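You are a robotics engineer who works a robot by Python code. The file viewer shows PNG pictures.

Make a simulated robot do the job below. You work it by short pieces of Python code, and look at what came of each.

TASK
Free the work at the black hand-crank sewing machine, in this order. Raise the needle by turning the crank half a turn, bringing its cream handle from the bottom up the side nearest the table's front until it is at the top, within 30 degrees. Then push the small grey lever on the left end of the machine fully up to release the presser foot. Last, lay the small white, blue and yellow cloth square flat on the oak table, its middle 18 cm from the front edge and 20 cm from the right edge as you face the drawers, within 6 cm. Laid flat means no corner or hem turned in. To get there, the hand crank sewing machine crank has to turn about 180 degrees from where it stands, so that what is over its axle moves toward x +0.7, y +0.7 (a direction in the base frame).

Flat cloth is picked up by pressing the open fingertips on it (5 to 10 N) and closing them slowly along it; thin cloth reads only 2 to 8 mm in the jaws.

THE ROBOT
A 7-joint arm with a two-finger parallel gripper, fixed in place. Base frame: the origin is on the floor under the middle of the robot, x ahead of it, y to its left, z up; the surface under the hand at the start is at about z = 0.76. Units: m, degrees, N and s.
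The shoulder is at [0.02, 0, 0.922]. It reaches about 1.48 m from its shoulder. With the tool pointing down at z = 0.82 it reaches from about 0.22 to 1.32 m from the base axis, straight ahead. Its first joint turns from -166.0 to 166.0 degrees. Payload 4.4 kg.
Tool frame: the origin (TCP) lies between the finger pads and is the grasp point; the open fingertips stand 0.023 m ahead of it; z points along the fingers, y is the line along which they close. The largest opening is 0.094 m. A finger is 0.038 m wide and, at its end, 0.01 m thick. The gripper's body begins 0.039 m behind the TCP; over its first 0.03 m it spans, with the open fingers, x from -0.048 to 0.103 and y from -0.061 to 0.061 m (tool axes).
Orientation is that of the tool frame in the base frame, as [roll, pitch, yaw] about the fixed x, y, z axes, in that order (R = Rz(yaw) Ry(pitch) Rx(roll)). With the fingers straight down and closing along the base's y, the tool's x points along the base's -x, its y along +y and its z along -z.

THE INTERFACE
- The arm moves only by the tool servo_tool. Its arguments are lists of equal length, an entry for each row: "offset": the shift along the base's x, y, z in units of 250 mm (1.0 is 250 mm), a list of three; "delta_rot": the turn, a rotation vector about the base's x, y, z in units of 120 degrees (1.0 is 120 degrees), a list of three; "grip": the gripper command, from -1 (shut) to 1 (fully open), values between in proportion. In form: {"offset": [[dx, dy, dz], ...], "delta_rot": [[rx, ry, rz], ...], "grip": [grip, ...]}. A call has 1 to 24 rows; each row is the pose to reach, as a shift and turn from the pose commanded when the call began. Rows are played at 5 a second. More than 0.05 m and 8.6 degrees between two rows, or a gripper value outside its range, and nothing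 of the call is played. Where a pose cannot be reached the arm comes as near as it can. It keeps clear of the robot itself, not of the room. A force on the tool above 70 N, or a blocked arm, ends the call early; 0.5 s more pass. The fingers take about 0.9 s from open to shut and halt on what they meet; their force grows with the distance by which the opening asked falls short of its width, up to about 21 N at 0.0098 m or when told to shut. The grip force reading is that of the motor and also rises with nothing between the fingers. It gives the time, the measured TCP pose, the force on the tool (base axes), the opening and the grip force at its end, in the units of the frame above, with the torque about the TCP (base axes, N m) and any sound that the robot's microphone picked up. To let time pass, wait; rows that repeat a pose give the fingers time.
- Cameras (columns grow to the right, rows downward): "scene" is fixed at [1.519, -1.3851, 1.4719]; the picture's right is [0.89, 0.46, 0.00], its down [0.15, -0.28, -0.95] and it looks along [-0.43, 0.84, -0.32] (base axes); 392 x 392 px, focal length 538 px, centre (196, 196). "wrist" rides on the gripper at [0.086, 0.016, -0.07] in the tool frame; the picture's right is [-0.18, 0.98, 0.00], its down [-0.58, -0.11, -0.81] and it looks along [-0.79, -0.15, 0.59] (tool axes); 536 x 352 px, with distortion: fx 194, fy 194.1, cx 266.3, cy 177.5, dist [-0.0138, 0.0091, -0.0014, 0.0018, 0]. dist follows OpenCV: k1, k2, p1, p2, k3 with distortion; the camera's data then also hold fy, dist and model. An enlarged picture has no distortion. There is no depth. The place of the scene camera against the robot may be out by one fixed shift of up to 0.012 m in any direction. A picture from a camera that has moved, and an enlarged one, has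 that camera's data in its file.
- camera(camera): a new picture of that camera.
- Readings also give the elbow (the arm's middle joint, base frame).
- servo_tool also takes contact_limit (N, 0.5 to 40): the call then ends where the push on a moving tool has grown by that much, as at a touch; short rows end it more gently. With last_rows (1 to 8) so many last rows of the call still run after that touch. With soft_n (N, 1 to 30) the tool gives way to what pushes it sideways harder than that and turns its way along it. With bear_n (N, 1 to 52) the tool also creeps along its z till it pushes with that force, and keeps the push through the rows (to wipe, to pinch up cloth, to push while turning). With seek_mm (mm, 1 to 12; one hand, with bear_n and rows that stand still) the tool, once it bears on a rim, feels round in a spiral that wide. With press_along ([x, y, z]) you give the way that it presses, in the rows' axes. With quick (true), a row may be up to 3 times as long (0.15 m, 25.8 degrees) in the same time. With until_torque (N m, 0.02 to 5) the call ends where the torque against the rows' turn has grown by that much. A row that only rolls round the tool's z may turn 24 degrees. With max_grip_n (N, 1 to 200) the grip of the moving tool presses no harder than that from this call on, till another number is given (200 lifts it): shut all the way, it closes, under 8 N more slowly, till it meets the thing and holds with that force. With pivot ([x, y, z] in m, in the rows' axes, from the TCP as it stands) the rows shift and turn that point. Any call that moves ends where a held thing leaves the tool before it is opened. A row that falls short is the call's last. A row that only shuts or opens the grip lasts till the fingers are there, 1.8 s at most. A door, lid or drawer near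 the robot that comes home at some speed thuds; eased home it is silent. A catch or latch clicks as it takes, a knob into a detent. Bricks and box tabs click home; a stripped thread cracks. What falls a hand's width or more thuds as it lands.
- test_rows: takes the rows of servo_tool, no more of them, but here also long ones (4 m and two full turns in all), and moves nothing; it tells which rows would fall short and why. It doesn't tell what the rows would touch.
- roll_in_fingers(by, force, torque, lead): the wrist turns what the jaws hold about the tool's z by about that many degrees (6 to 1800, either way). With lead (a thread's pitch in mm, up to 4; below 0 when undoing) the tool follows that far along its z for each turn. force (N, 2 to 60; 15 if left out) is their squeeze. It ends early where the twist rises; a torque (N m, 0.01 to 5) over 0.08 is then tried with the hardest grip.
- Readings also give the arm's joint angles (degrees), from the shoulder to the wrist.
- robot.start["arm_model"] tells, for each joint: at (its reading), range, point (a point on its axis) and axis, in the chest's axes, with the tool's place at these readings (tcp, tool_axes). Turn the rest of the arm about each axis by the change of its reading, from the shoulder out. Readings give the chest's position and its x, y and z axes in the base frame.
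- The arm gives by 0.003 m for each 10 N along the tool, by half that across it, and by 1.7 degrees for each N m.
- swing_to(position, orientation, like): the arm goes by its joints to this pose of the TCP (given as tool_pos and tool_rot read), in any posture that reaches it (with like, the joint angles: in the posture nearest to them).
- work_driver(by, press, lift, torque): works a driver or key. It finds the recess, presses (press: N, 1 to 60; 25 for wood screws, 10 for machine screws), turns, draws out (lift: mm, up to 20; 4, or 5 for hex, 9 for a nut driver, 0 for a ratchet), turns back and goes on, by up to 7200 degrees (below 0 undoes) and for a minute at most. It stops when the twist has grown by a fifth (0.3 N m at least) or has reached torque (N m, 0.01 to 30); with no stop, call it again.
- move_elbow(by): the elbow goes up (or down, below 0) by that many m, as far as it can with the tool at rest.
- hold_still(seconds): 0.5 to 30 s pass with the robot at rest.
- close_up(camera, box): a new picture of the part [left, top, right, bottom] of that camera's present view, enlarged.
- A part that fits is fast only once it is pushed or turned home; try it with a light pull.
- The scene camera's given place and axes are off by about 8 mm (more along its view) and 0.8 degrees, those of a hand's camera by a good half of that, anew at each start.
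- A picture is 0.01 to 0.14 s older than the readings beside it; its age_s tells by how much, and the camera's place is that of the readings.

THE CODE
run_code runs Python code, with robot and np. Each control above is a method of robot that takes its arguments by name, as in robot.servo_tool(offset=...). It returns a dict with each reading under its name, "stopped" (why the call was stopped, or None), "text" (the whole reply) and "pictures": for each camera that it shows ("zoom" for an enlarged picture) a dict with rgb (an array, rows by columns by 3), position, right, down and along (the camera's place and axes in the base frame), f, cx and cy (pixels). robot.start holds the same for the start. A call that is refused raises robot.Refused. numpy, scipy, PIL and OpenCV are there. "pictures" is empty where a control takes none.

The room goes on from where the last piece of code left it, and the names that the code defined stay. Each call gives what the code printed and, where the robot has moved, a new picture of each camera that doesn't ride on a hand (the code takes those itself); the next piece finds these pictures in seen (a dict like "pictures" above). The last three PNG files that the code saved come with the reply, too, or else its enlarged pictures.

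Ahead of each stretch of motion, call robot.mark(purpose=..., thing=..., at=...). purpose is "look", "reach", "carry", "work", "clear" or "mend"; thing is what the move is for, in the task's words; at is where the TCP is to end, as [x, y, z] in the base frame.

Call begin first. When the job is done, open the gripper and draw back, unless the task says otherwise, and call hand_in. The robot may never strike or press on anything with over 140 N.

Request:
begin()

```text
The code runs in /workdir/runs/start0.
time: 0.0
tool_pos: [0.87, -0.0539, 1.2483]
tool_rot: [180.0, 0.0, -180.0]
ft_force: [-0.2, 0.0, -0.2]
torque: [0.02, 0.0, -0.01]
gripper_width: 0.0938
grasp_force: 0.0
joint angles: [3.7, 11.7, 10.0, 84.3, 0.0, 74.0, -3.6]
elbow: [0.2576, -0.0168, 1.5486]
chest position: [-0.0005, 0.0003, 0.9221]
chest axes: [[1.0, 0.0, 0.0], [0.0, 1.0, 0.0], [0.0, 0.0, 1.0]]
at 0 s; pictures: scene
```

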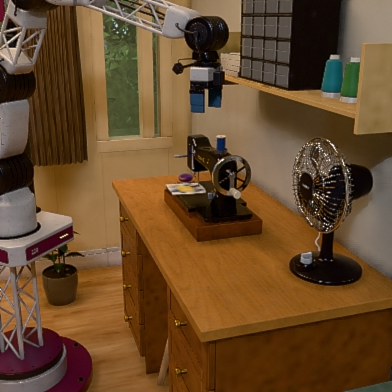

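```python
from PIL import Image
import cv2, json
print({k:(v if k not in('pictures',) else list(v)) for k,v in robot.start.items()})
def save(p,name,scale=1):
    im=Image.fromarray(p['rgb'])
    if scale!=1: im=im.resize((im.width*scale,im.height*scale),Image.LANCZOS)
    im.save(name)
def meta(p): return {k:v for k,v in p.items() if k!='rgb'}
w0=robot.camera(camera='wrist')['pictures']['wrist']; print(meta(w0)); save(w0,'w0.png',2)
s0=robot.start['pictures']['scene']; print(meta(s0))
z=robot.close_up(camera='scene',box=[150,120,280,250])['pictures']['zoom']; print(meta(z), z['rgb'].shape); save(z,'z0.png'); z0=z
save(s0,'s0.png',3)
```

```text
{'stopped': None, 'text': 'time: 0.0\ntool_pos: [0.87, -0.0539, 1.2483]\ntool_rot: [180.0, 0.0, -180.0]\nft_force: [-0.2, 0.0, -0.2]\ntorque: [0.02, 0.0, -0.01]\ngripper_width: 0.0938\ngrasp_force: 0.0\njoint angles: [3.7, 11.7, 10.0, 84.3, 0.0, 74.0, -3.6]\nelbow: [0.2576, -0.0168, 1.5486]\nchest position: [-0.0005, 0.0003, 0.9221]\nchest axes: [[1.0, 0.0, 0.0], [0.0, 1.0, 0.0], [0.0, 0.0, 1.0]]', 'time': 0.0, 'tool_pos': [0.87, -0.0539, 1.2483], 'tool_rot': [180.0, 0.0, -180.0], 'ft_force': [-0.2, 0.0, -0.2], 'torque': [0.02, 0.0, -0.01], 'gripper_width': 0.0938, 'grasp_force': 0.0, 'joint angles': [3.7, 11.7, 10.0, 84.3, 0.0, 74.0, -3.6], 'elbow': [0.2576, -0.0168, 1.5486], 'chest position': [-0.0005, 0.0003, 0.9221], 'chest axes': [[1.0, 0.0, 0.0], [0.0, 1.0, 0.0], [0.0, 0.0, 1.0]], 'pictures': ['scene', 'wrist'], 'arm_model': {'at': [3.65, 11.7, 9.97, 84.34, 0.0, 73.99, -3.65], 'range': [[-164.0, 164.0], [-84.0, 118.0], [-26.0, 95.0], [2.0, 147.0], [-164.0, 164.0], [-115.0, 115.0], [-172.0, 172.0]], 'point': [[0.02, 0.0, -0.2219], [0.02, 0.0, 0.0], [0.0884, -0.0044, 0.331], [0.2583, -0.0152, 0.627], [0.4634, -0.0283, 0.619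], [0.8704, -0.0543, 0.502], [0.8704, -0.0543, 0.432]], 'axis': [[0.0, 0.0, -1.0], [0.0637, 0.998, 0.0], [0.0637, 0.998, 0.0], [0.0637, 0.998, 0.0], [0.9593, -0.0612, -0.2757], [0.0637, 0.998, 0.0], [0.0001, 0.0, -1.0]], 'slides': [False, False, False, False, False, False, False], 'tcp': [0.8704, -0.0543, 0.325], 'tool_axes': [[-1.0, 0.0, -0.0001], [0.0, 1.0, 0.0], [0.0001, 0.0, -1.0]]}}
{'position': array([ 0.7853, -0.038 ,  1.3172]), 'right': array([1.853e-01, 9.827e-01, 8.000e-04]), 'down': array([ 0.5804, -0.1102,  0.8067]), 'along': array([ 0.7929, -0.1491, -0.5908]), 'f': 194.0, 'cx': 266.3, 'cy': 177.5, 'fy': 194.1, 'dist': array([-0.0138,  0.0091, -0.0014,  0.0018,  0.    ]), 'model': 'radial', 'age_s': 0.023}
{'position': array([ 1.519 , -1.3851,  1.4719]), 'right': array([0.8898, 0.4564, 0.    ]), 'down': array([ 0.1451, -0.2828, -0.9481]), 'along': array([-0.4327,  0.8436, -0.3179]), 'f': 538.5, 'cx': 196.0, 'cy': 196.0, 'age_s': 0.044}
{'position': array([ 1.519 , -1.3851,  1.4719]), 'right': array([0.8898, 0.4564, 0.    ]), 'down': array([ 0.1451, -0.2828, -0.9481]), 'along': array([-0.4327,  0.8436, -0.3179]), 'f': 1623.8, 'cx': 138.7, 'cy': 229.2, 'age_s': 0.044} (392, 392, 3)
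at 0 s; pictures: w0.png, z0.png, s0.png
```

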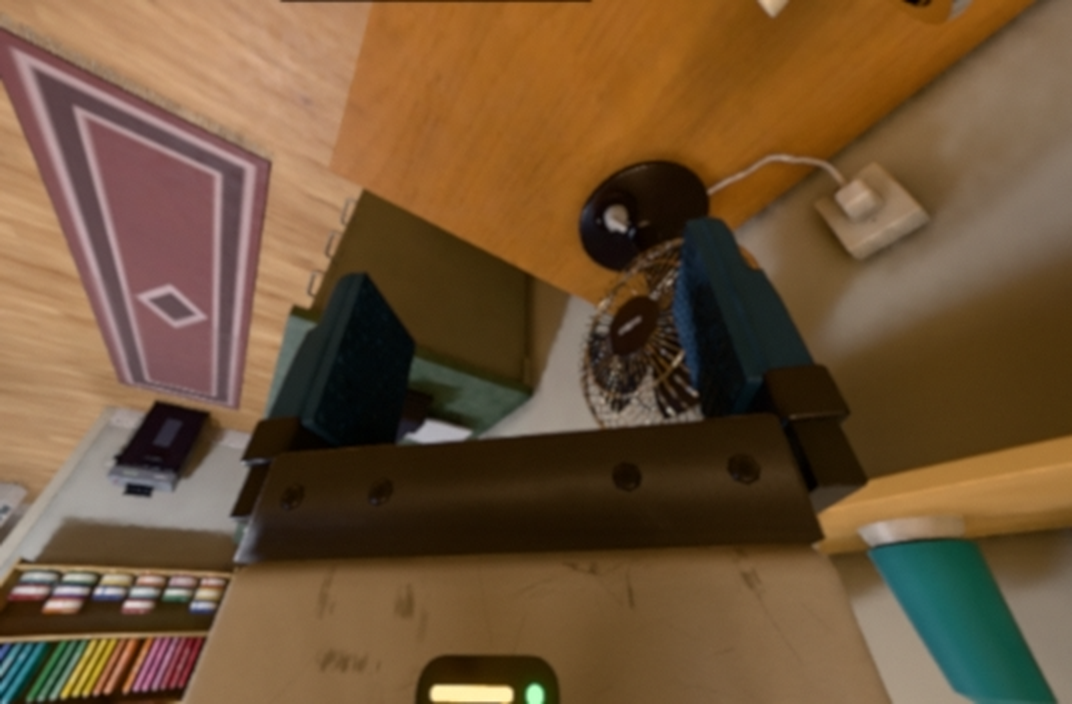

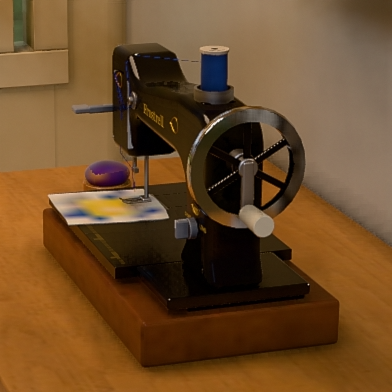

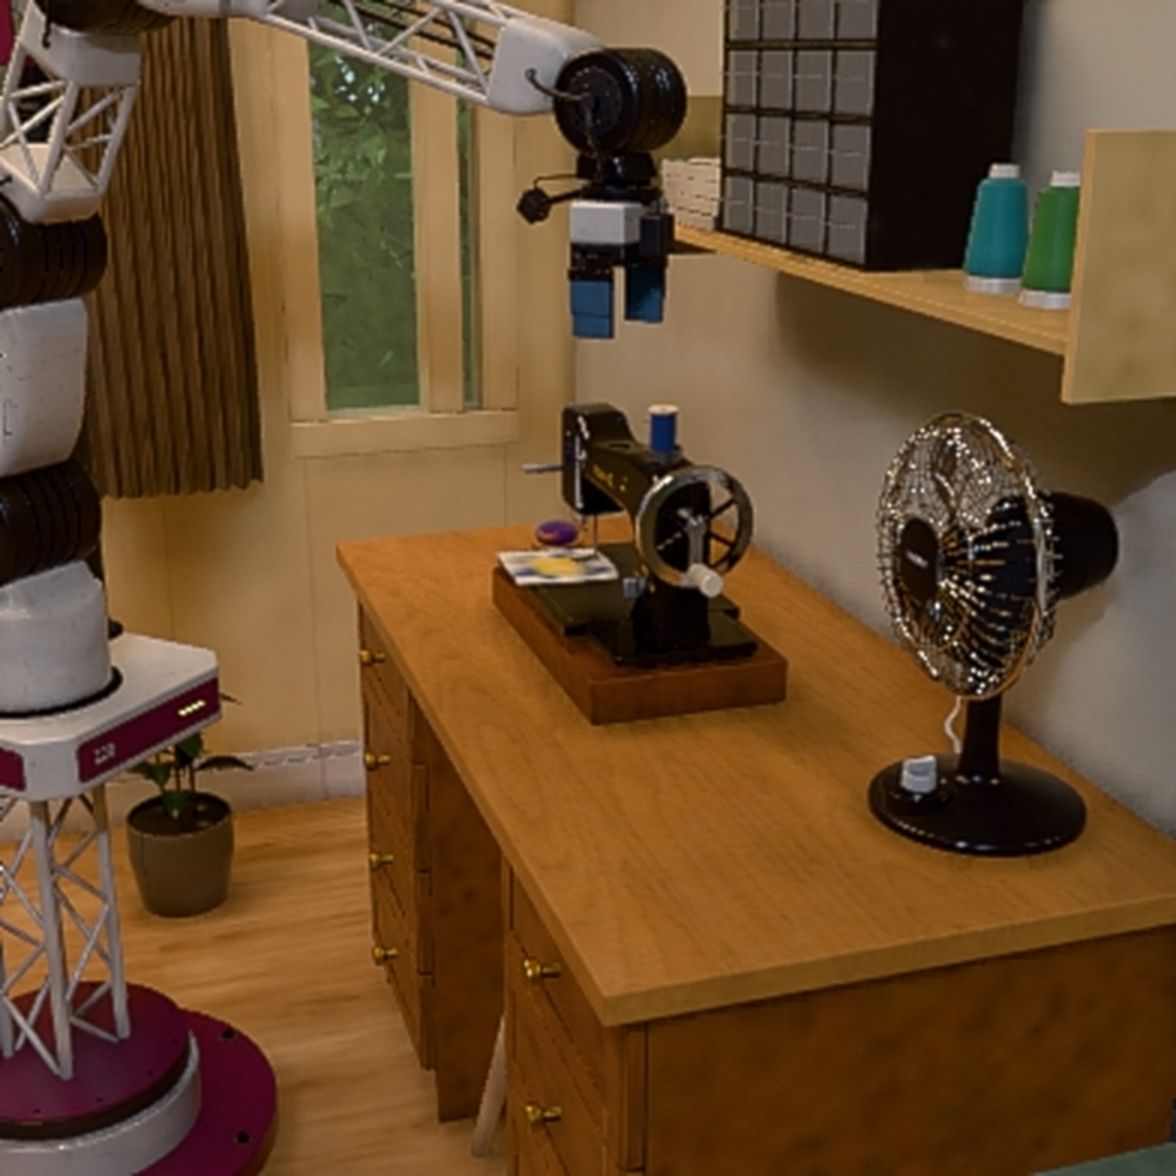

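```python
def ray(p,u,v):
    if 'dist' in p and p.get('dist') is not None:
        K=np.array([[p['f'],0,p['cx']],[0,p['fy'],p['cy']],[0,0,1]])
        x,y=cv2.undistortPoints(np.array([[[u,v]]],float),K,np.array(p['dist']))[0,0]
    else:
        x=(u-p['cx'])/p['f']; y=(v-p['cy'])/p['f']
    d=np.array(p['along'])+x*np.array(p['right'])+y*np.array(p['down'])
    return np.array(p['position']),d/np.linalg.norm(d)
def onz(p,u,v,z):
    o,d=ray(p,u,v); return o+d*(z-o[2])/d[2]
def proj(p,X):
    q=np.array(X)-p['position']; zc=q@p['along']; x=q@p['right']/zc; y=q@p['down']/zc
    if p.get('dist') is not None:
        k1,k2,p1,p2,k3=p['dist']; r2=x*x+y*y; k=1+k1*r2+k2*r2*r2
        x,y=x*k+2*p1*x*y+p2*(r2+2*x*x), y*k+p1*(r2+2*y*y)+2*p2*x*y
    return np.array([p['cx']+p['f']*x,p['cy']+p.get('fy',p['f'])*y])
def tri(obs):
    A=np.zeros((3,3));b=np.zeros(3);R=[]
    for p,u,v in obs:
        o,d=ray(p,u,v);M=np.eye(3)-np.outer(d,d);A+=M;b+=M@o;R.append((o,M))
    X=np.linalg.solve(A,b);return X,[round(float(np.linalg.norm(M@(X-o))),4) for o,M in R]
np.set_printoptions(precision=4,suppress=True)
for n,(u,v) in dict(FL=(337,544),FR=(607,997),Redge=(1176,893),baseFR=(593,724),baseBR=(786,700),baseFL=(493,606),fan=(977,810)).items():
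    print(n,onz(s0,u/3,v/3,0.76))
def zoom(cam,box,name,scale=2):
    z=robot.close_up(camera=cam,box=box)['pictures']['zoom']; save(z,name,scale); return z
zA=zoom('scene',[200,145,266,211],'zA.png',3)
zB=zoom('scene',[160,130,226,196],'zB.png',3)
zC=zoom('scene',[160,20,260,120],'zC.png',3)
```

```text
FL [0.1178 0.517  0.76  ]
FR [ 1.0271 -0.3932  0.76  ]
Redge [ 1.4023 -0.015   0.76  ]
baseFR [0.7713 0.0848 0.76  ]
baseBR [0.9371 0.2478 0.76  ]
baseFL [0.4713 0.3783 0.76  ]
fan [1.2037 0.0677 0.76  ]
at 0 s; pictures: zA.png, zB.png, zC.png
```

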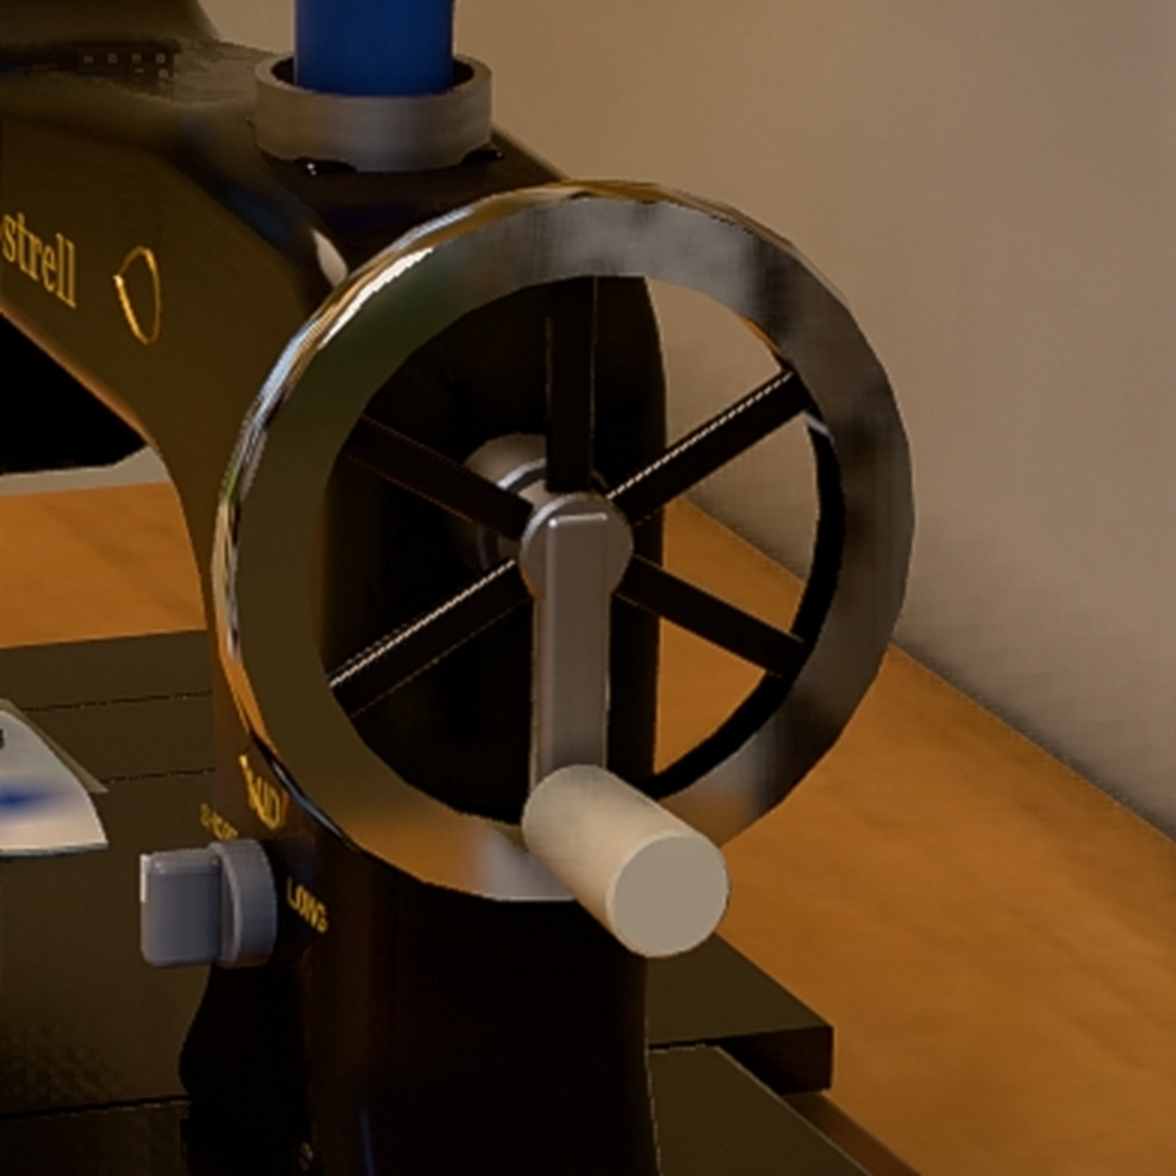

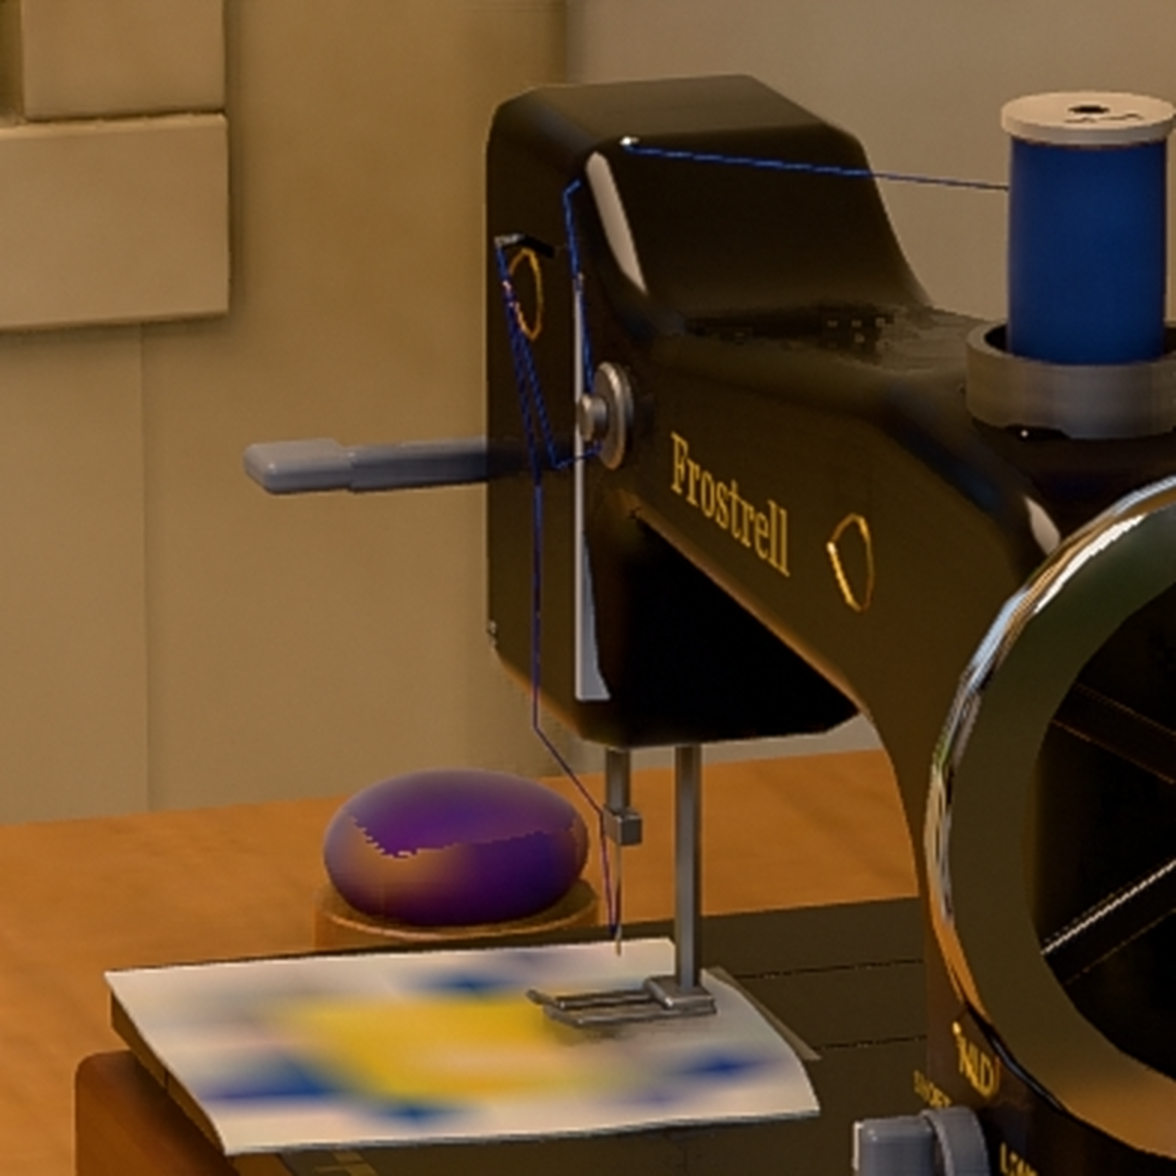

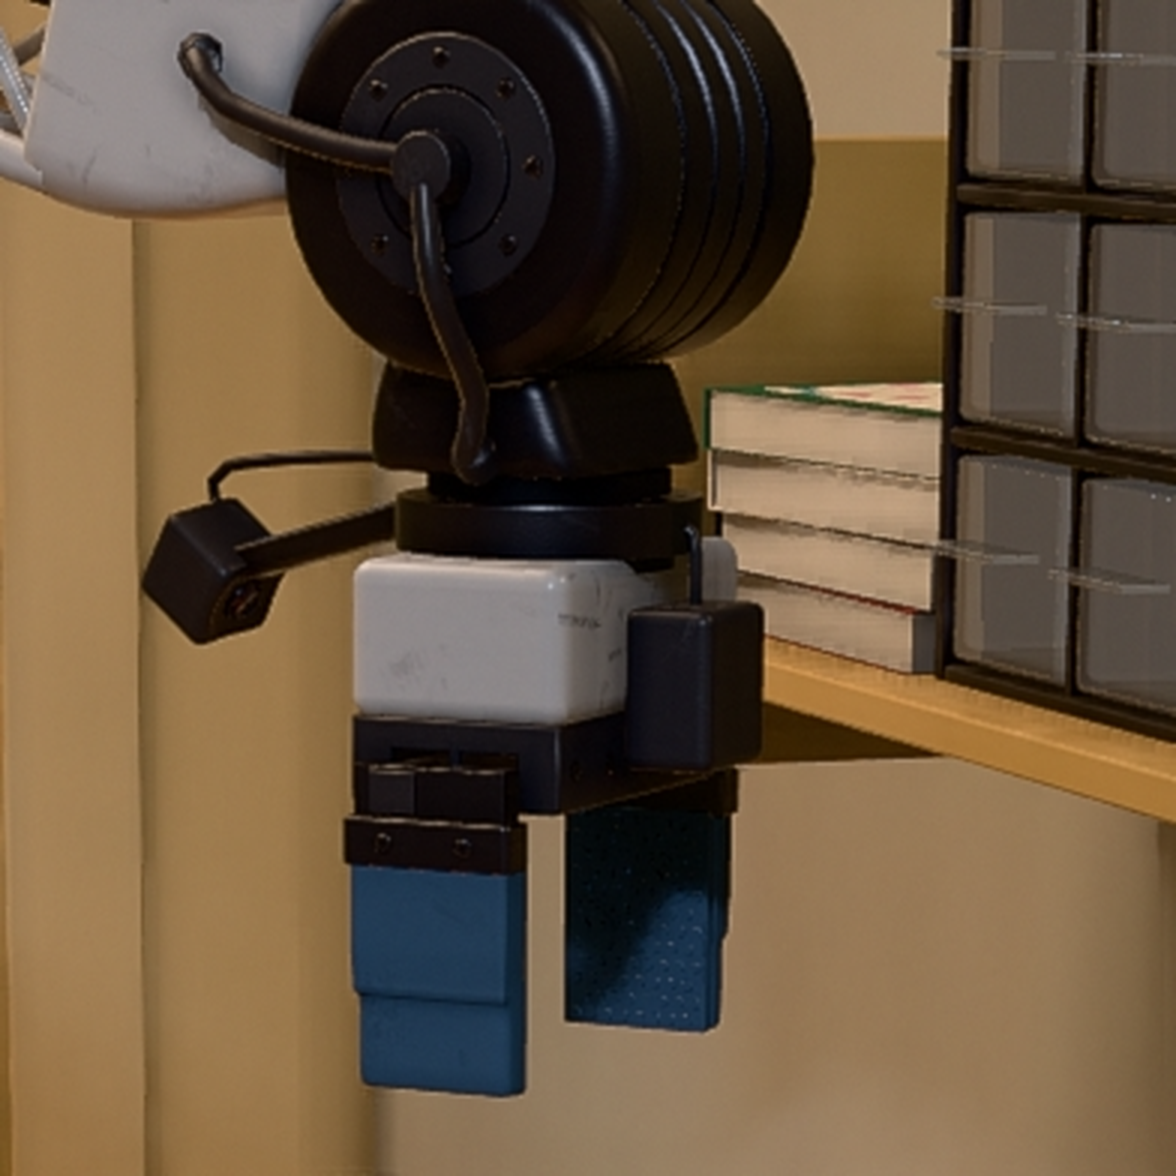

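```python
zw1=zoom('wrist',[360,0,520,105],'zw1.png',2); print(meta(zw1), zw1['rgb'].shape)
zw2=zoom('wrist',[130,0,370,158],'zw2.png',2); print(meta(zw2))
zs=zoom('scene',[170,230,392,392],'zs.png',3); print(meta(zs), zs['rgb'].shape)
for sx in(-1,1):
  for sy in (-0.057,-0.047,0.047,0.057):
    print(sx,sy,proj(zC,np.array([0.87+0.019*sx,-0.0539+sy,1.2483-0.023]))*3)
```

```text
{'position': array([ 0.7853, -0.038 ,  1.3172]), 'right': array([0.1853, 0.9827, 0.0008]), 'down': array([ 0.5804, -0.1102,  0.8067]), 'along': array([ 0.7929, -0.1491, -0.5908]), 'f': 643.1, 'cx': -302.0, 'cy': 587.0, 'age_s': 0.023} (351, 536, 3)
{'position': array([ 0.7853, -0.038 ,  1.3172]), 'right': array([0.1853, 0.9827, 0.0008]), 'down': array([ 0.5804, -0.1102,  0.8067]), 'along': array([ 0.7929, -0.1491, -0.5908]), 'f': 430.7, 'cx': 305.3, 'cy': 394.0, 'age_s': 0.023}
{'position': array([ 1.519 , -1.3851,  1.4719]), 'right': array([0.8898, 0.4564, 0.    ]), 'down': array([ 0.1451, -0.2828, -0.9481]), 'along': array([-0.4327,  0.8436, -0.3179]), 'f': 950.9, 'cx': 45.9, 'cy': 45.9, 'age_s': 0.044} (392, 392, 3)
-1 -0.057 [ 366.9189 1088.5512]
-1 -0.047 [ 387.1686 1081.9121]
-1 0.047 [ 566.6016 1023.0832]
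-1 0.057 [ 584.6017 1017.1817]
1 -0.057 [ 516.4351 1101.725 ]
1 -0.047 [ 536.0376 1094.9323]
1 0.047 [ 709.6206 1034.7822]
1 0.057 [ 727.0225 1028.7521]
at 0 s; pictures: zw1.png, zw2.png, zs.png
```

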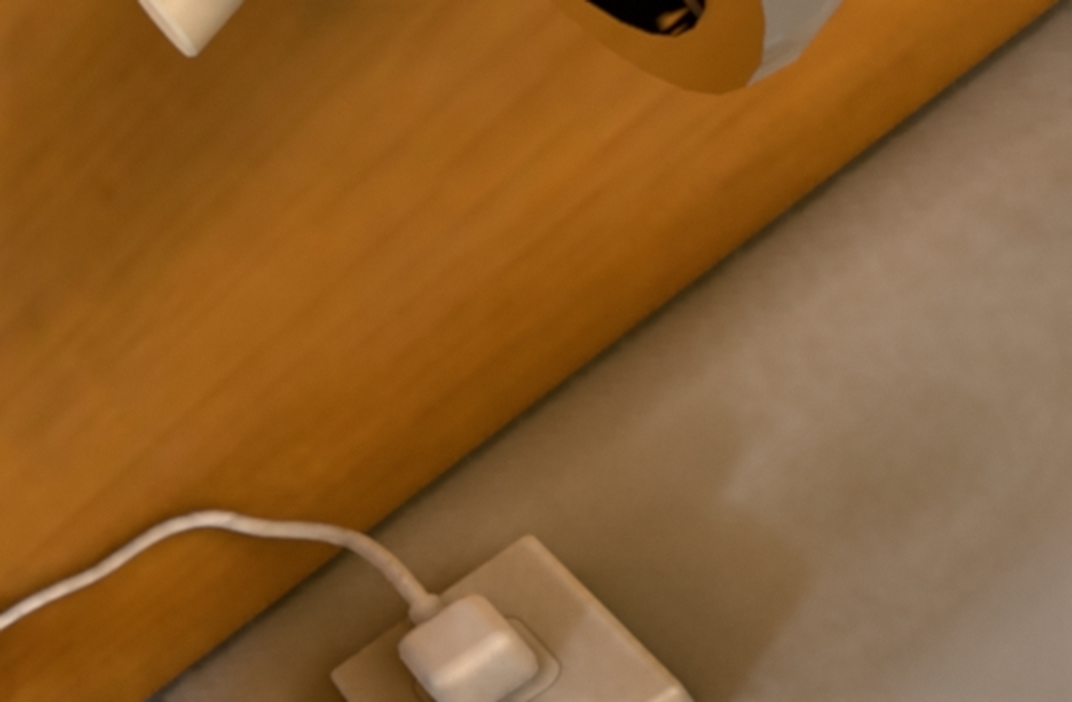

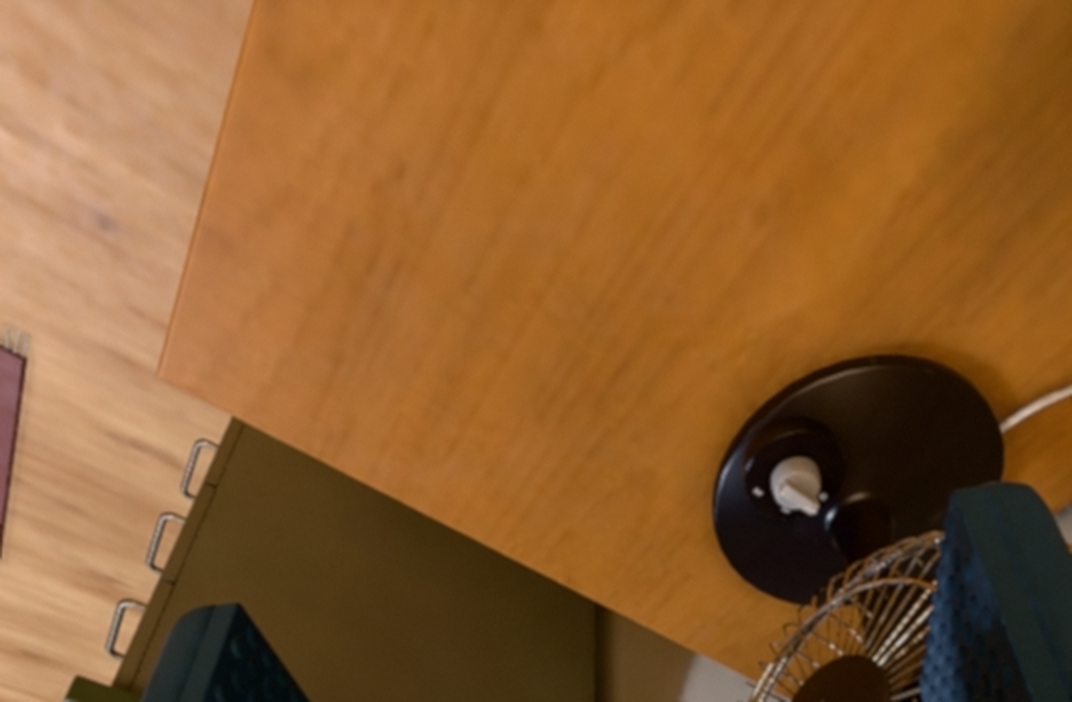

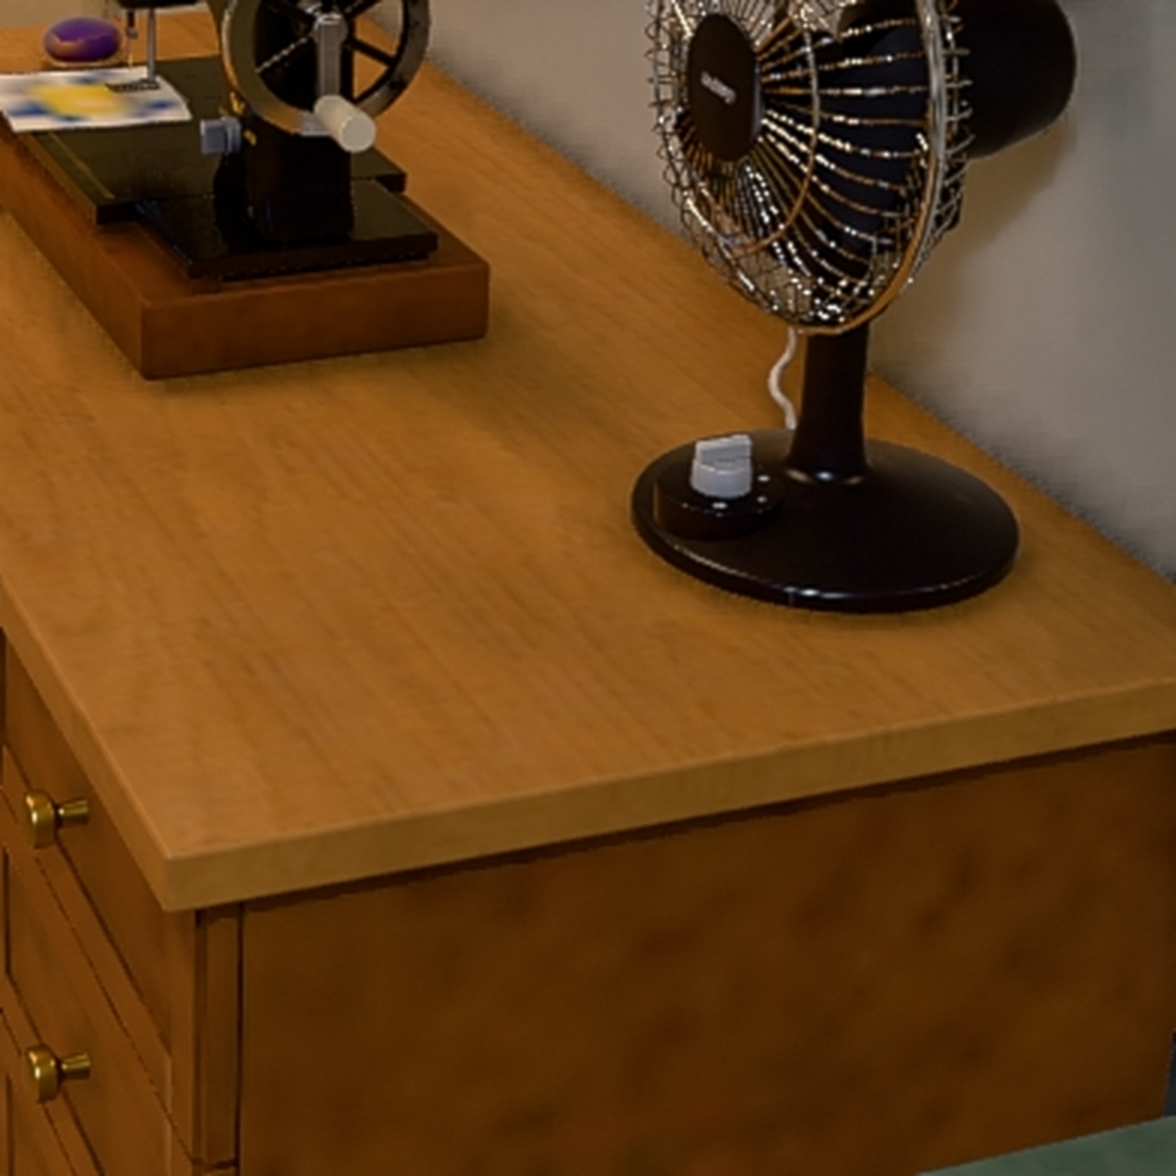

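```python
A=np.array([1,-1,0])/2**.5; B=np.array([1,1,0])/2**.5; Z=np.array([0,0,1.])
T=np.array([A,B,Z])
def ab(X): return T@np.array(X)
def xyz(a,b,z): return T.T@np.array([a,b,z])
def onp(p,u,v,i,val):
    o,d=ray(p,u,v); o=ab(o); d=ab(d); return o+d*(val-o[i])/d[i]
X,e=tri([(zs,168/3,858/3),(zw2,158/2,376/2)]); print('corner',X,ab(X),e)
print(ab(onz(zw2,79,188,.76)),ab(onz(zw2,127,0,.76)),ab(onz(zw2,375,339,.76)))
X,e=tri([(zs,724/3,440/3),(zw2,802/2,500/2)]); print('fan knob',X,ab(X),e)
X,e=tri([(zA,670/3,895/3),(zw1,165/2,26/2)]); print('handle tip',X,ab(X),e)
for b in (0.715,0.72,0.725):
  print(b)
  for n,(u,v) in dict(tip=(670,895),root=(582,822),hub=(578,550),wheelc=(574,548)).items():
    print(n,onp(zA,u/3,v/3,1,b))
  for n,(u,v) in dict(spooltop=(1090,108),needle=(618,950),bar=(688,985)).items():
    print(n,onp(zB,u/3,v/3,1,b))
print('base',onp(zs,143/3,378/3,2,.76),onp(zs,487/3,337/3,2,.76))
print('fan', onp(zs,826/3,520/3,2,.77))
print('wall', ab(onz(zw1,530,0,.76)),ab(onz(zw1,80,346,.76)))
```

```text
corner [ 1.0241 -0.3891  0.7578] [0.9992 0.449  0.7578] [0.0006, 0.0006]
[0.9978 0.4499 0.76  ] [0.772  0.4484 0.76  ] [0.9938 0.9673 0.76  ]
fan knob [1.1545 0.0234 0.822 ] [0.7998 0.8329 0.822 ] [0.0007, 0.0007]
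handle tip [0.8975 0.1191 0.9313] [0.5504 0.7189 0.9313] [0.0015, 0.0015]
0.715
tip [0.5561 0.715  0.9328]
root [0.5137 0.715  0.9333]
hub [0.5087 0.715  0.9833]
wheelc [0.5068 0.715  0.9831]
spooltop [0.4003 0.715  1.091 ]
needle [0.1097 0.715  0.8408]
bar [0.1598 0.715  0.8476]
0.72
tip [0.5441 0.72   0.9285]
root [0.5012 0.72   0.9289]
hub [0.4963 0.72   0.9794]
wheelc [0.4943 0.72   0.9792]
spooltop [0.387 0.72  1.088]
needle [0.0941 0.72   0.8357]
bar [0.1446 0.72   0.8425]
0.725
tip [0.532  0.725  0.9241]
root [0.4888 0.725  0.9246]
hub [0.4838 0.725  0.9754]
wheelc [0.4819 0.725  0.9753]
spooltop [0.3737 0.725  1.0849]
needle [0.0784 0.725  0.8306]
bar [0.1293 0.725  0.8375]
base [0.4849 0.6032 0.76  ] [0.4897 0.8365 0.76  ]
fan [0.8105 0.8947 0.77  ]
wall [0.3682 1.0411 0.76  ] [0.6747 1.041  0.76  ]
at 0 s; pictures: none, as the robot has not moved
```

```python
from scipy.spatial.transform import Rotation as Rot, Slerp
from scipy.interpolate import CubicSpline
# shelf front edge: a line along A seen by both cameras -> intersect in (b,z)
def line_bz(obs):
    M=[];r=[]
    for p,u,v in obs:
        o,d=ray(p,u,v);o=ab(o)[1:];d=ab(d)[1:];n=np.array([-d[1],d[0]])/np.linalg.norm(d);M.append(n);r.append(n@o)
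    return np.linalg.lstsq(np.array(M),np.array(r),rcond=None)[0]
print('shelf lower front edge',line_bz([(s0,1060/3,353/3),(w0,1000/2,455/2)]))
print('fan badge',ab(tri([(zs,718/3,88/3),(w0,630/2,326/2)])[0]))
last=robot.start
def pose(r=None):
    r=r or last
    return np.array(r['tool_pos']),Rot.from_euler('xyz',r['tool_rot'],degrees=True)
def Rxz(x,z):
    z=np.array(z,float);z/=np.linalg.norm(z);x=np.array(x,float);x-=z*(x@z);x/=np.linalg.norm(x)
    return Rot.from_matrix(np.array([x,np.cross(z,x),z]).T)
def g(w): return float(np.clip(w/0.094*2-1,-1,1))
def rows(P,Rs,G,p0=None,R0=None):
    if p0 is None: p0,R0=pose()
    return dict(offset=[((p-p0)/.25).tolist() for p in P],delta_rot=[((R*R0.inv()).as_rotvec(degrees=True)/120).tolist() for R in Rs],grip=[float(x) for x in G])
def ease(n,k=0.2):
    t=(np.arange(n)+.5)/n; v=np.minimum(1,np.minimum(t,1-t)/k); s=np.cumsum(v); return s/s[-1]
def bez(C,s):
    C=[np.array(c,float) for c in C]
    def f(t):
        Q=C
        while len(Q)>1: Q=[(1-t)*Q[i]+t*Q[i+1] for i in range(len(Q)-1)]
        return Q[0]
    return [f(t) for t in s]
def plan(ctrl,R1,g0,g1,n):
    p0,R0=pose(); s=ease(n); P=bez([p0]+list(ctrl),s)
    sl=Slerp([0,1],Rot.concatenate([R0,R1])); Rs=[sl(min(1,t)) for t in s]
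    return P,Rs,[g0+(g1-g0)*t for t in s]
def show(P,Rs):
    for p,R in zip(P,Rs): print('tcp',ab(p),'wrist',ab(p+R.apply([0,0,-.177])),'cam',ab(p+R.apply([.1,.016,-.07])))
def run(P,Rs,G,**k):
    global last
    last=robot.servo_tool(**rows(P,Rs,G),**k); print(last['text']); print('tcp ab',ab(last['tool_pos']),'F ab',ab(last['ft_force'])); return last
t=np.radians(35); ph=np.radians(20)
dn=-Z*np.cos(ph)+B*np.sin(ph)
zc=-A*np.sin(t)+dn*np.cos(t); Rc=Rxz(A,zc)
grasp=xyz(0.541,0.719,0.930); pre=grasp-0.075*zc
p0,_=pose()
P,Rs,G=plan([pre-0.10*zc,pre],Rc,1,g(0.06),24); show(P[::3],Rs[::3])
print(robot.test_rows(**rows(P,Rs,G))['text'])
arc=[grasp+xyz(0,-.05*np.sin(x),.05*(1-np.cos(x))) for x in np.linspace(0,np.pi,7)]
print(robot.test_rows(**rows([pre]+arc,[Rc]*8,[0]*8))['text'])
```

```text
shelf lower front edge [0.8752 1.2309]
fan badge [0.8011 0.8144 1.0254]
tcp [0.6532 0.5781 1.2463] wrist [0.6531 0.5772 1.4233] cam [0.5719 0.5173 1.316 ]
tcp [0.6509 0.5927 1.2172] wrist [0.6507 0.579  1.3937] cam [0.5825 0.5128 1.2812]
tcp [0.645  0.6179 1.1664] wrist [0.6511 0.5812 1.3395] cam [0.6095 0.5112 1.2166]
tcp [0.6367 0.6405 1.1196] wrist [0.6572 0.5847 1.2864] cam [0.6422 0.5223 1.1538]
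tcp [0.6263 0.6599 1.0781] wrist [0.6668 0.5926 1.2367] cam [0.674  0.5479 1.0965]
tcp [0.6136 0.6761 1.0417] wrist [0.677  0.6064 1.1915] cam [0.6984 0.587  1.0471]
tcp [0.5987 0.6892 1.0106] wrist [0.6842 0.6265 1.1523] cam [0.7098 0.6363 1.0075]
tcp [0.5865 0.6967 0.9911] wrist [0.6857 0.6447 1.1281] cam [0.7076 0.6754 0.9857]
every row is in reach
every row is in reach
at 0 s; pictures: scene
```

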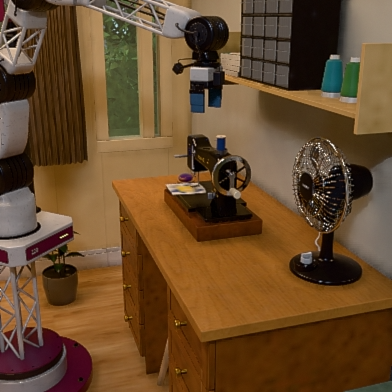

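```python
robot.mark(purpose='reach',thing='cream handle of the crank',at=grasp.tolist())
run(P,Rs,G)
w1=robot.camera(camera='wrist')['pictures']['wrist']; save(w1,'w1.png',2)
print(proj(w1,xyz(.549,.719,.93)),proj(w1,xyz(.50,.719,.98)))
zs1=zoom('scene',[150,90,330,270],'zs1.png',3)
```

```text
time: 5.2
tool_pos: [0.9076, 0.0802, 0.9861]
tool_rot: [-156.2, 32.7, -31.5]
ft_force: [-0.1, -0.5, 0.4]
torque: [0.0, -0.05, -0.02]
gripper_width: 0.0598
grasp_force: 0.1
joint angles: [1.7, 20.5, 23.7, 81.5, 38.2, 74.7, -160.2]
elbow: [0.4095, -0.0116, 1.4474]
joints allow a turn about the tool's z of: [330.0, -10.0]
chest position: [-0.0005, 0.0003, 0.9221]
chest axes: [[1.0, 0.0, 0.0], [0.0, 1.0, 0.0], [0.0, 0.0, 1.0]]
tcp ab [0.5851 0.6985 0.9861] F ab [ 0.2828 -0.4243  0.4   ]
[264.3263  93.873 ] [260.5167 162.7323]
at 5 s; pictures: scene, w1.png, zs1.png
```

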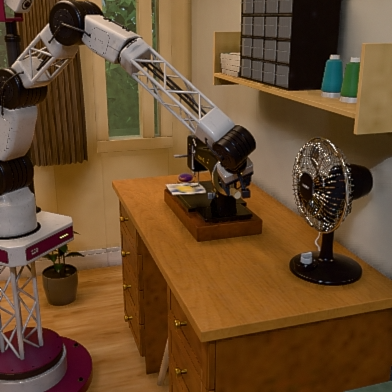

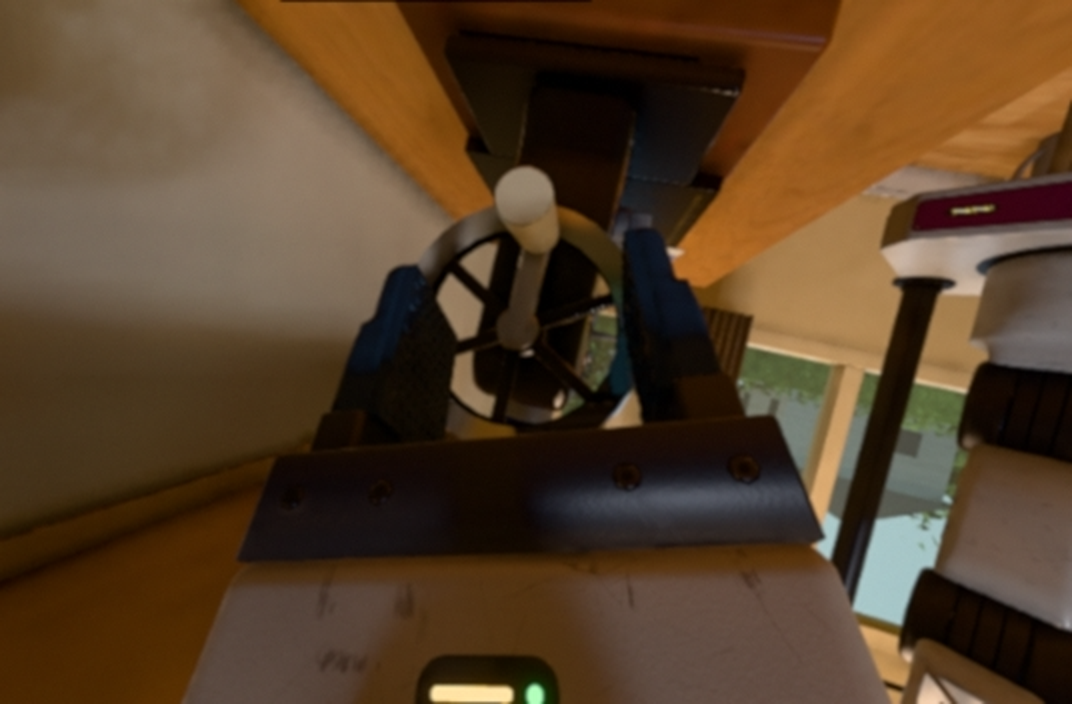

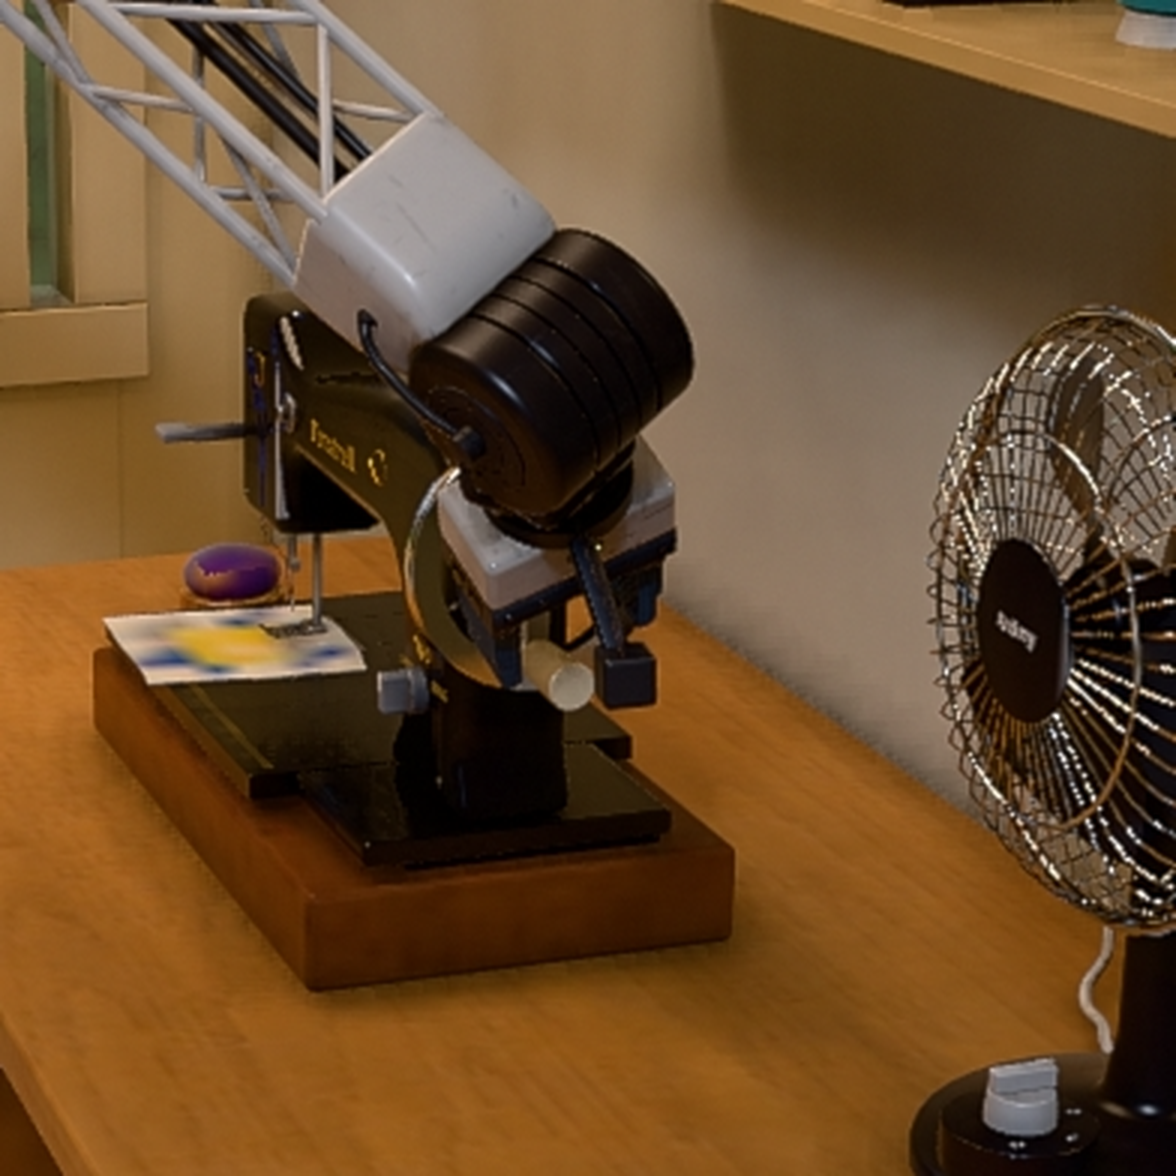

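```python
zw3=zoom('wrist',[150,70,380,221],'zw3.png',2)
def bright(p,name,scale=2,gam=0.55):
    im=(255*(p['rgb']/255.)**gam).astype(np.uint8); save({'rgb':im},name,scale)
bright(zw3,'zw3.png',3)
print(ab(w1['position']))
for n,o in dict(tip=[(w1,524/2,194/2),(zw1,165/2,26/2)],tip2=[(w1,524/2,194/2),(zA,670/3,895/3)],root=[(w1,537/2,231/2),(zA,582/3,822/3)],hub=[(w1,517/2,330/2),(zA,578/3,550/3)]).items():
    X,e=tri(o);print(n,ab(X),e)
```

```text
[0.6956 0.6802 0.9889]
tip [0.5509 0.7196 0.9334] [0.0001, 0.0001]
tip2 [0.5291 0.7259 0.9241] [0.0009, 0.0009]
root [0.4932 0.7235 0.9277] [0.0015, 0.0015]
hub [0.5024 0.7188 0.982 ] [0.0014, 0.0014]
at 5 s; pictures: zw3.png
```

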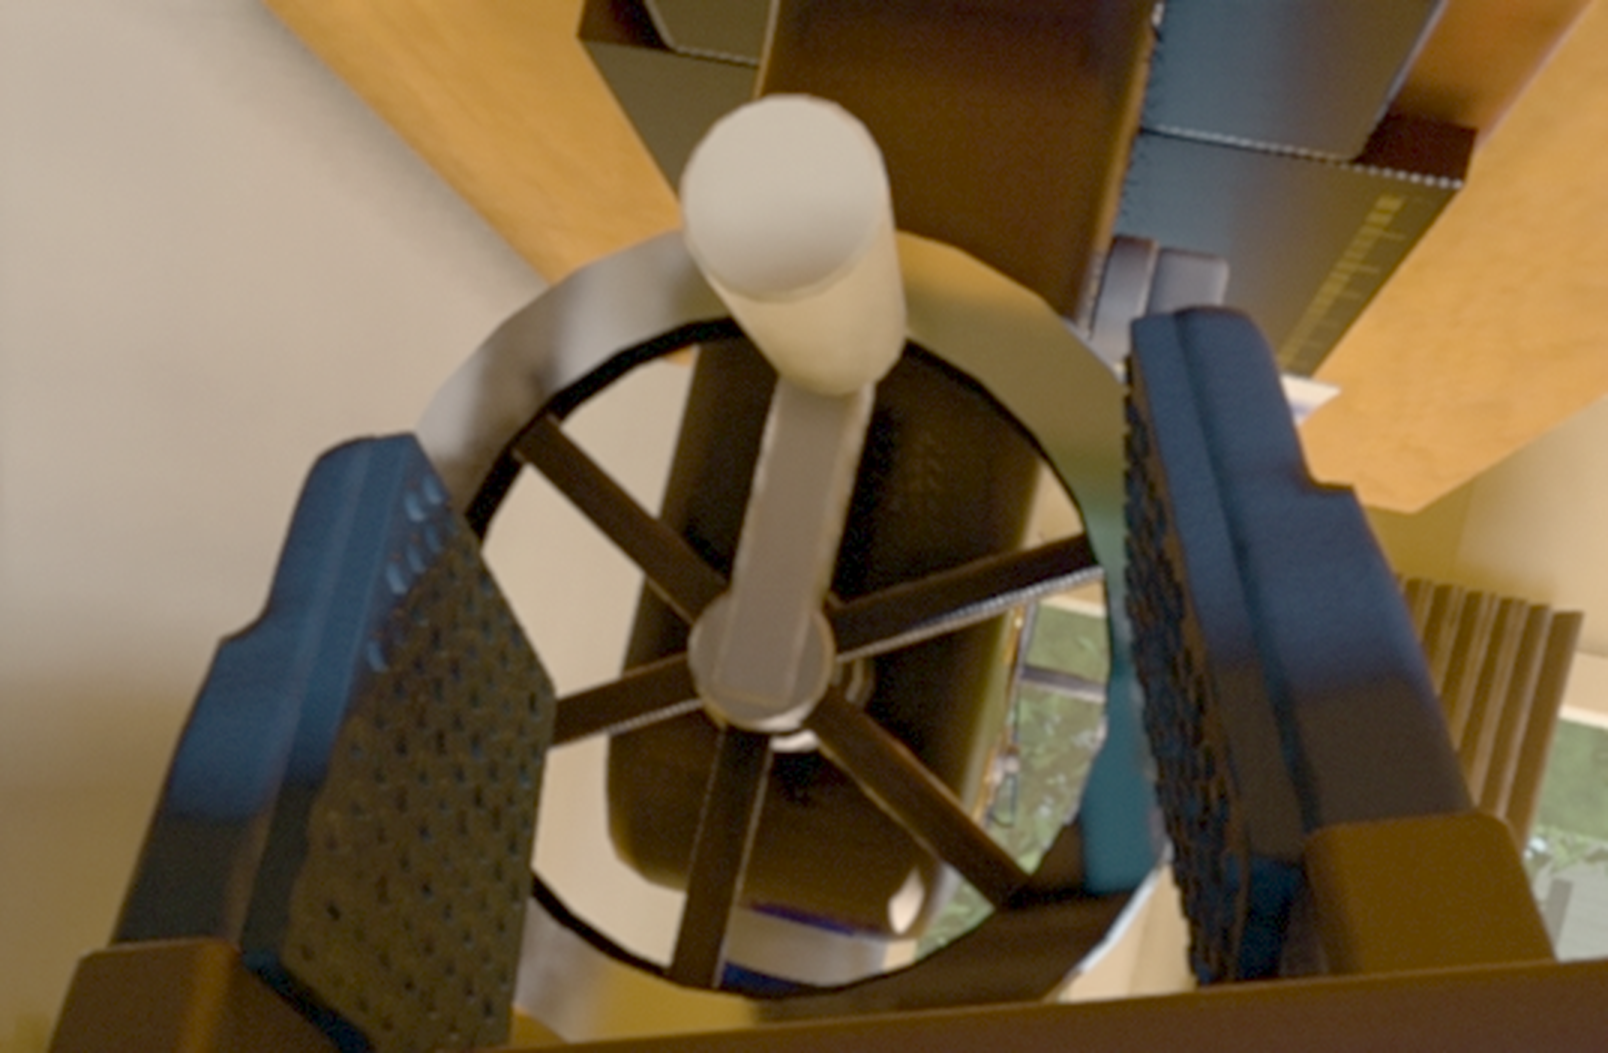

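```python
p,R=pose()
for q,uv in (((.019,-.0299,.023),(413,434)),((.019,.0299,.023),(1133,320)),((-.019,-.0299,.023),(555,697))):
    X=p+R.apply(q); o,d=ray(zw3,uv[0]/3,uv[1]/3); err=(o+d*((X-o)@d))-X
    print(proj(zw3,X)*3,uv,'err ab',ab(err),'tool',R.inv().apply(err))
print(ab(tri([(zw3,784/3,195/3),(zw1,165/2,26/2)])[0]))
for a in (.495,.5,.505): print(onp(zw3,832/3,322/3,0,a),onp(zw3,762/3,657/3,0,a))
```

```text
[425.8202 375.0317] (413, 434) err ab [-0.0006  0.0002  0.0051] tool [-0.0032 -0.0019 -0.0035]
[1138.8714  260.6478] (1133, 320) err ab [-0.0014 -0.0007  0.0042] tool [-0.0035 -0.0008 -0.0026]
[571.7989 657.6277] (555, 697) err ab [0.0004 0.0007 0.0046] tool [-0.002  -0.0022 -0.0035]
[0.5509 0.7195 0.9339]
[0.495  0.7231 0.9303] [0.495  0.7216 0.9819]
[0.5    0.722  0.9318] [0.5    0.7206 0.9821]
[0.505  0.721  0.9332] [0.505  0.7195 0.9823]
at 5 s; pictures: none, as the robot has not moved
```

```python
def fixw(p,r=None):
    _,R=pose(r); p=dict(p); p['position']=np.array(p['position'])+R.apply([.0025,.0015,.0028]); return p
grasp=xyz(0.540,0.720,0.930)
robot.mark(purpose='reach',thing='cream handle of the crank',at=grasp.tolist())
P,Rs,G=plan([grasp],Rc,g(0.06),g(0.045),7)
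P+=[P[-1]];Rs+=[Rs[-1]];G+=[-1]
run(P,Rs,G,max_grip_n=12)
z=zoom('wrist',[150,70,380,221],'a.png',2); bright(z,'a.png',2)
```

```text
time: 8.6
tool_pos: [0.8897, 0.1292, 0.931]
tool_rot: [-155.9, 32.6, -31.3]
ft_force: [-0.4, -1.1, 0.1]
torque: [0.0, 0.0, -0.03]
gripper_width: 0.0239
grasp_force: 10.7
joint angles: [-1.3, 20.7, 26.3, 83.4, 40.6, 69.5, -161.6]
elbow: [0.4189, 0.0088, 1.4336]
joints allow a turn about the tool's z of: [330.0, -10.0]
chest position: [-0.0005, 0.0003, 0.9221]
chest axes: [[1.0, 0.0, 0.0], [0.0, 1.0, 0.0], [0.0, 0.0, 1.0]]
tcp ab [0.5378 0.7205 0.931 ] F ab [ 0.495  -1.0607  0.1   ]
at 9 s; pictures: scene, a.png
```

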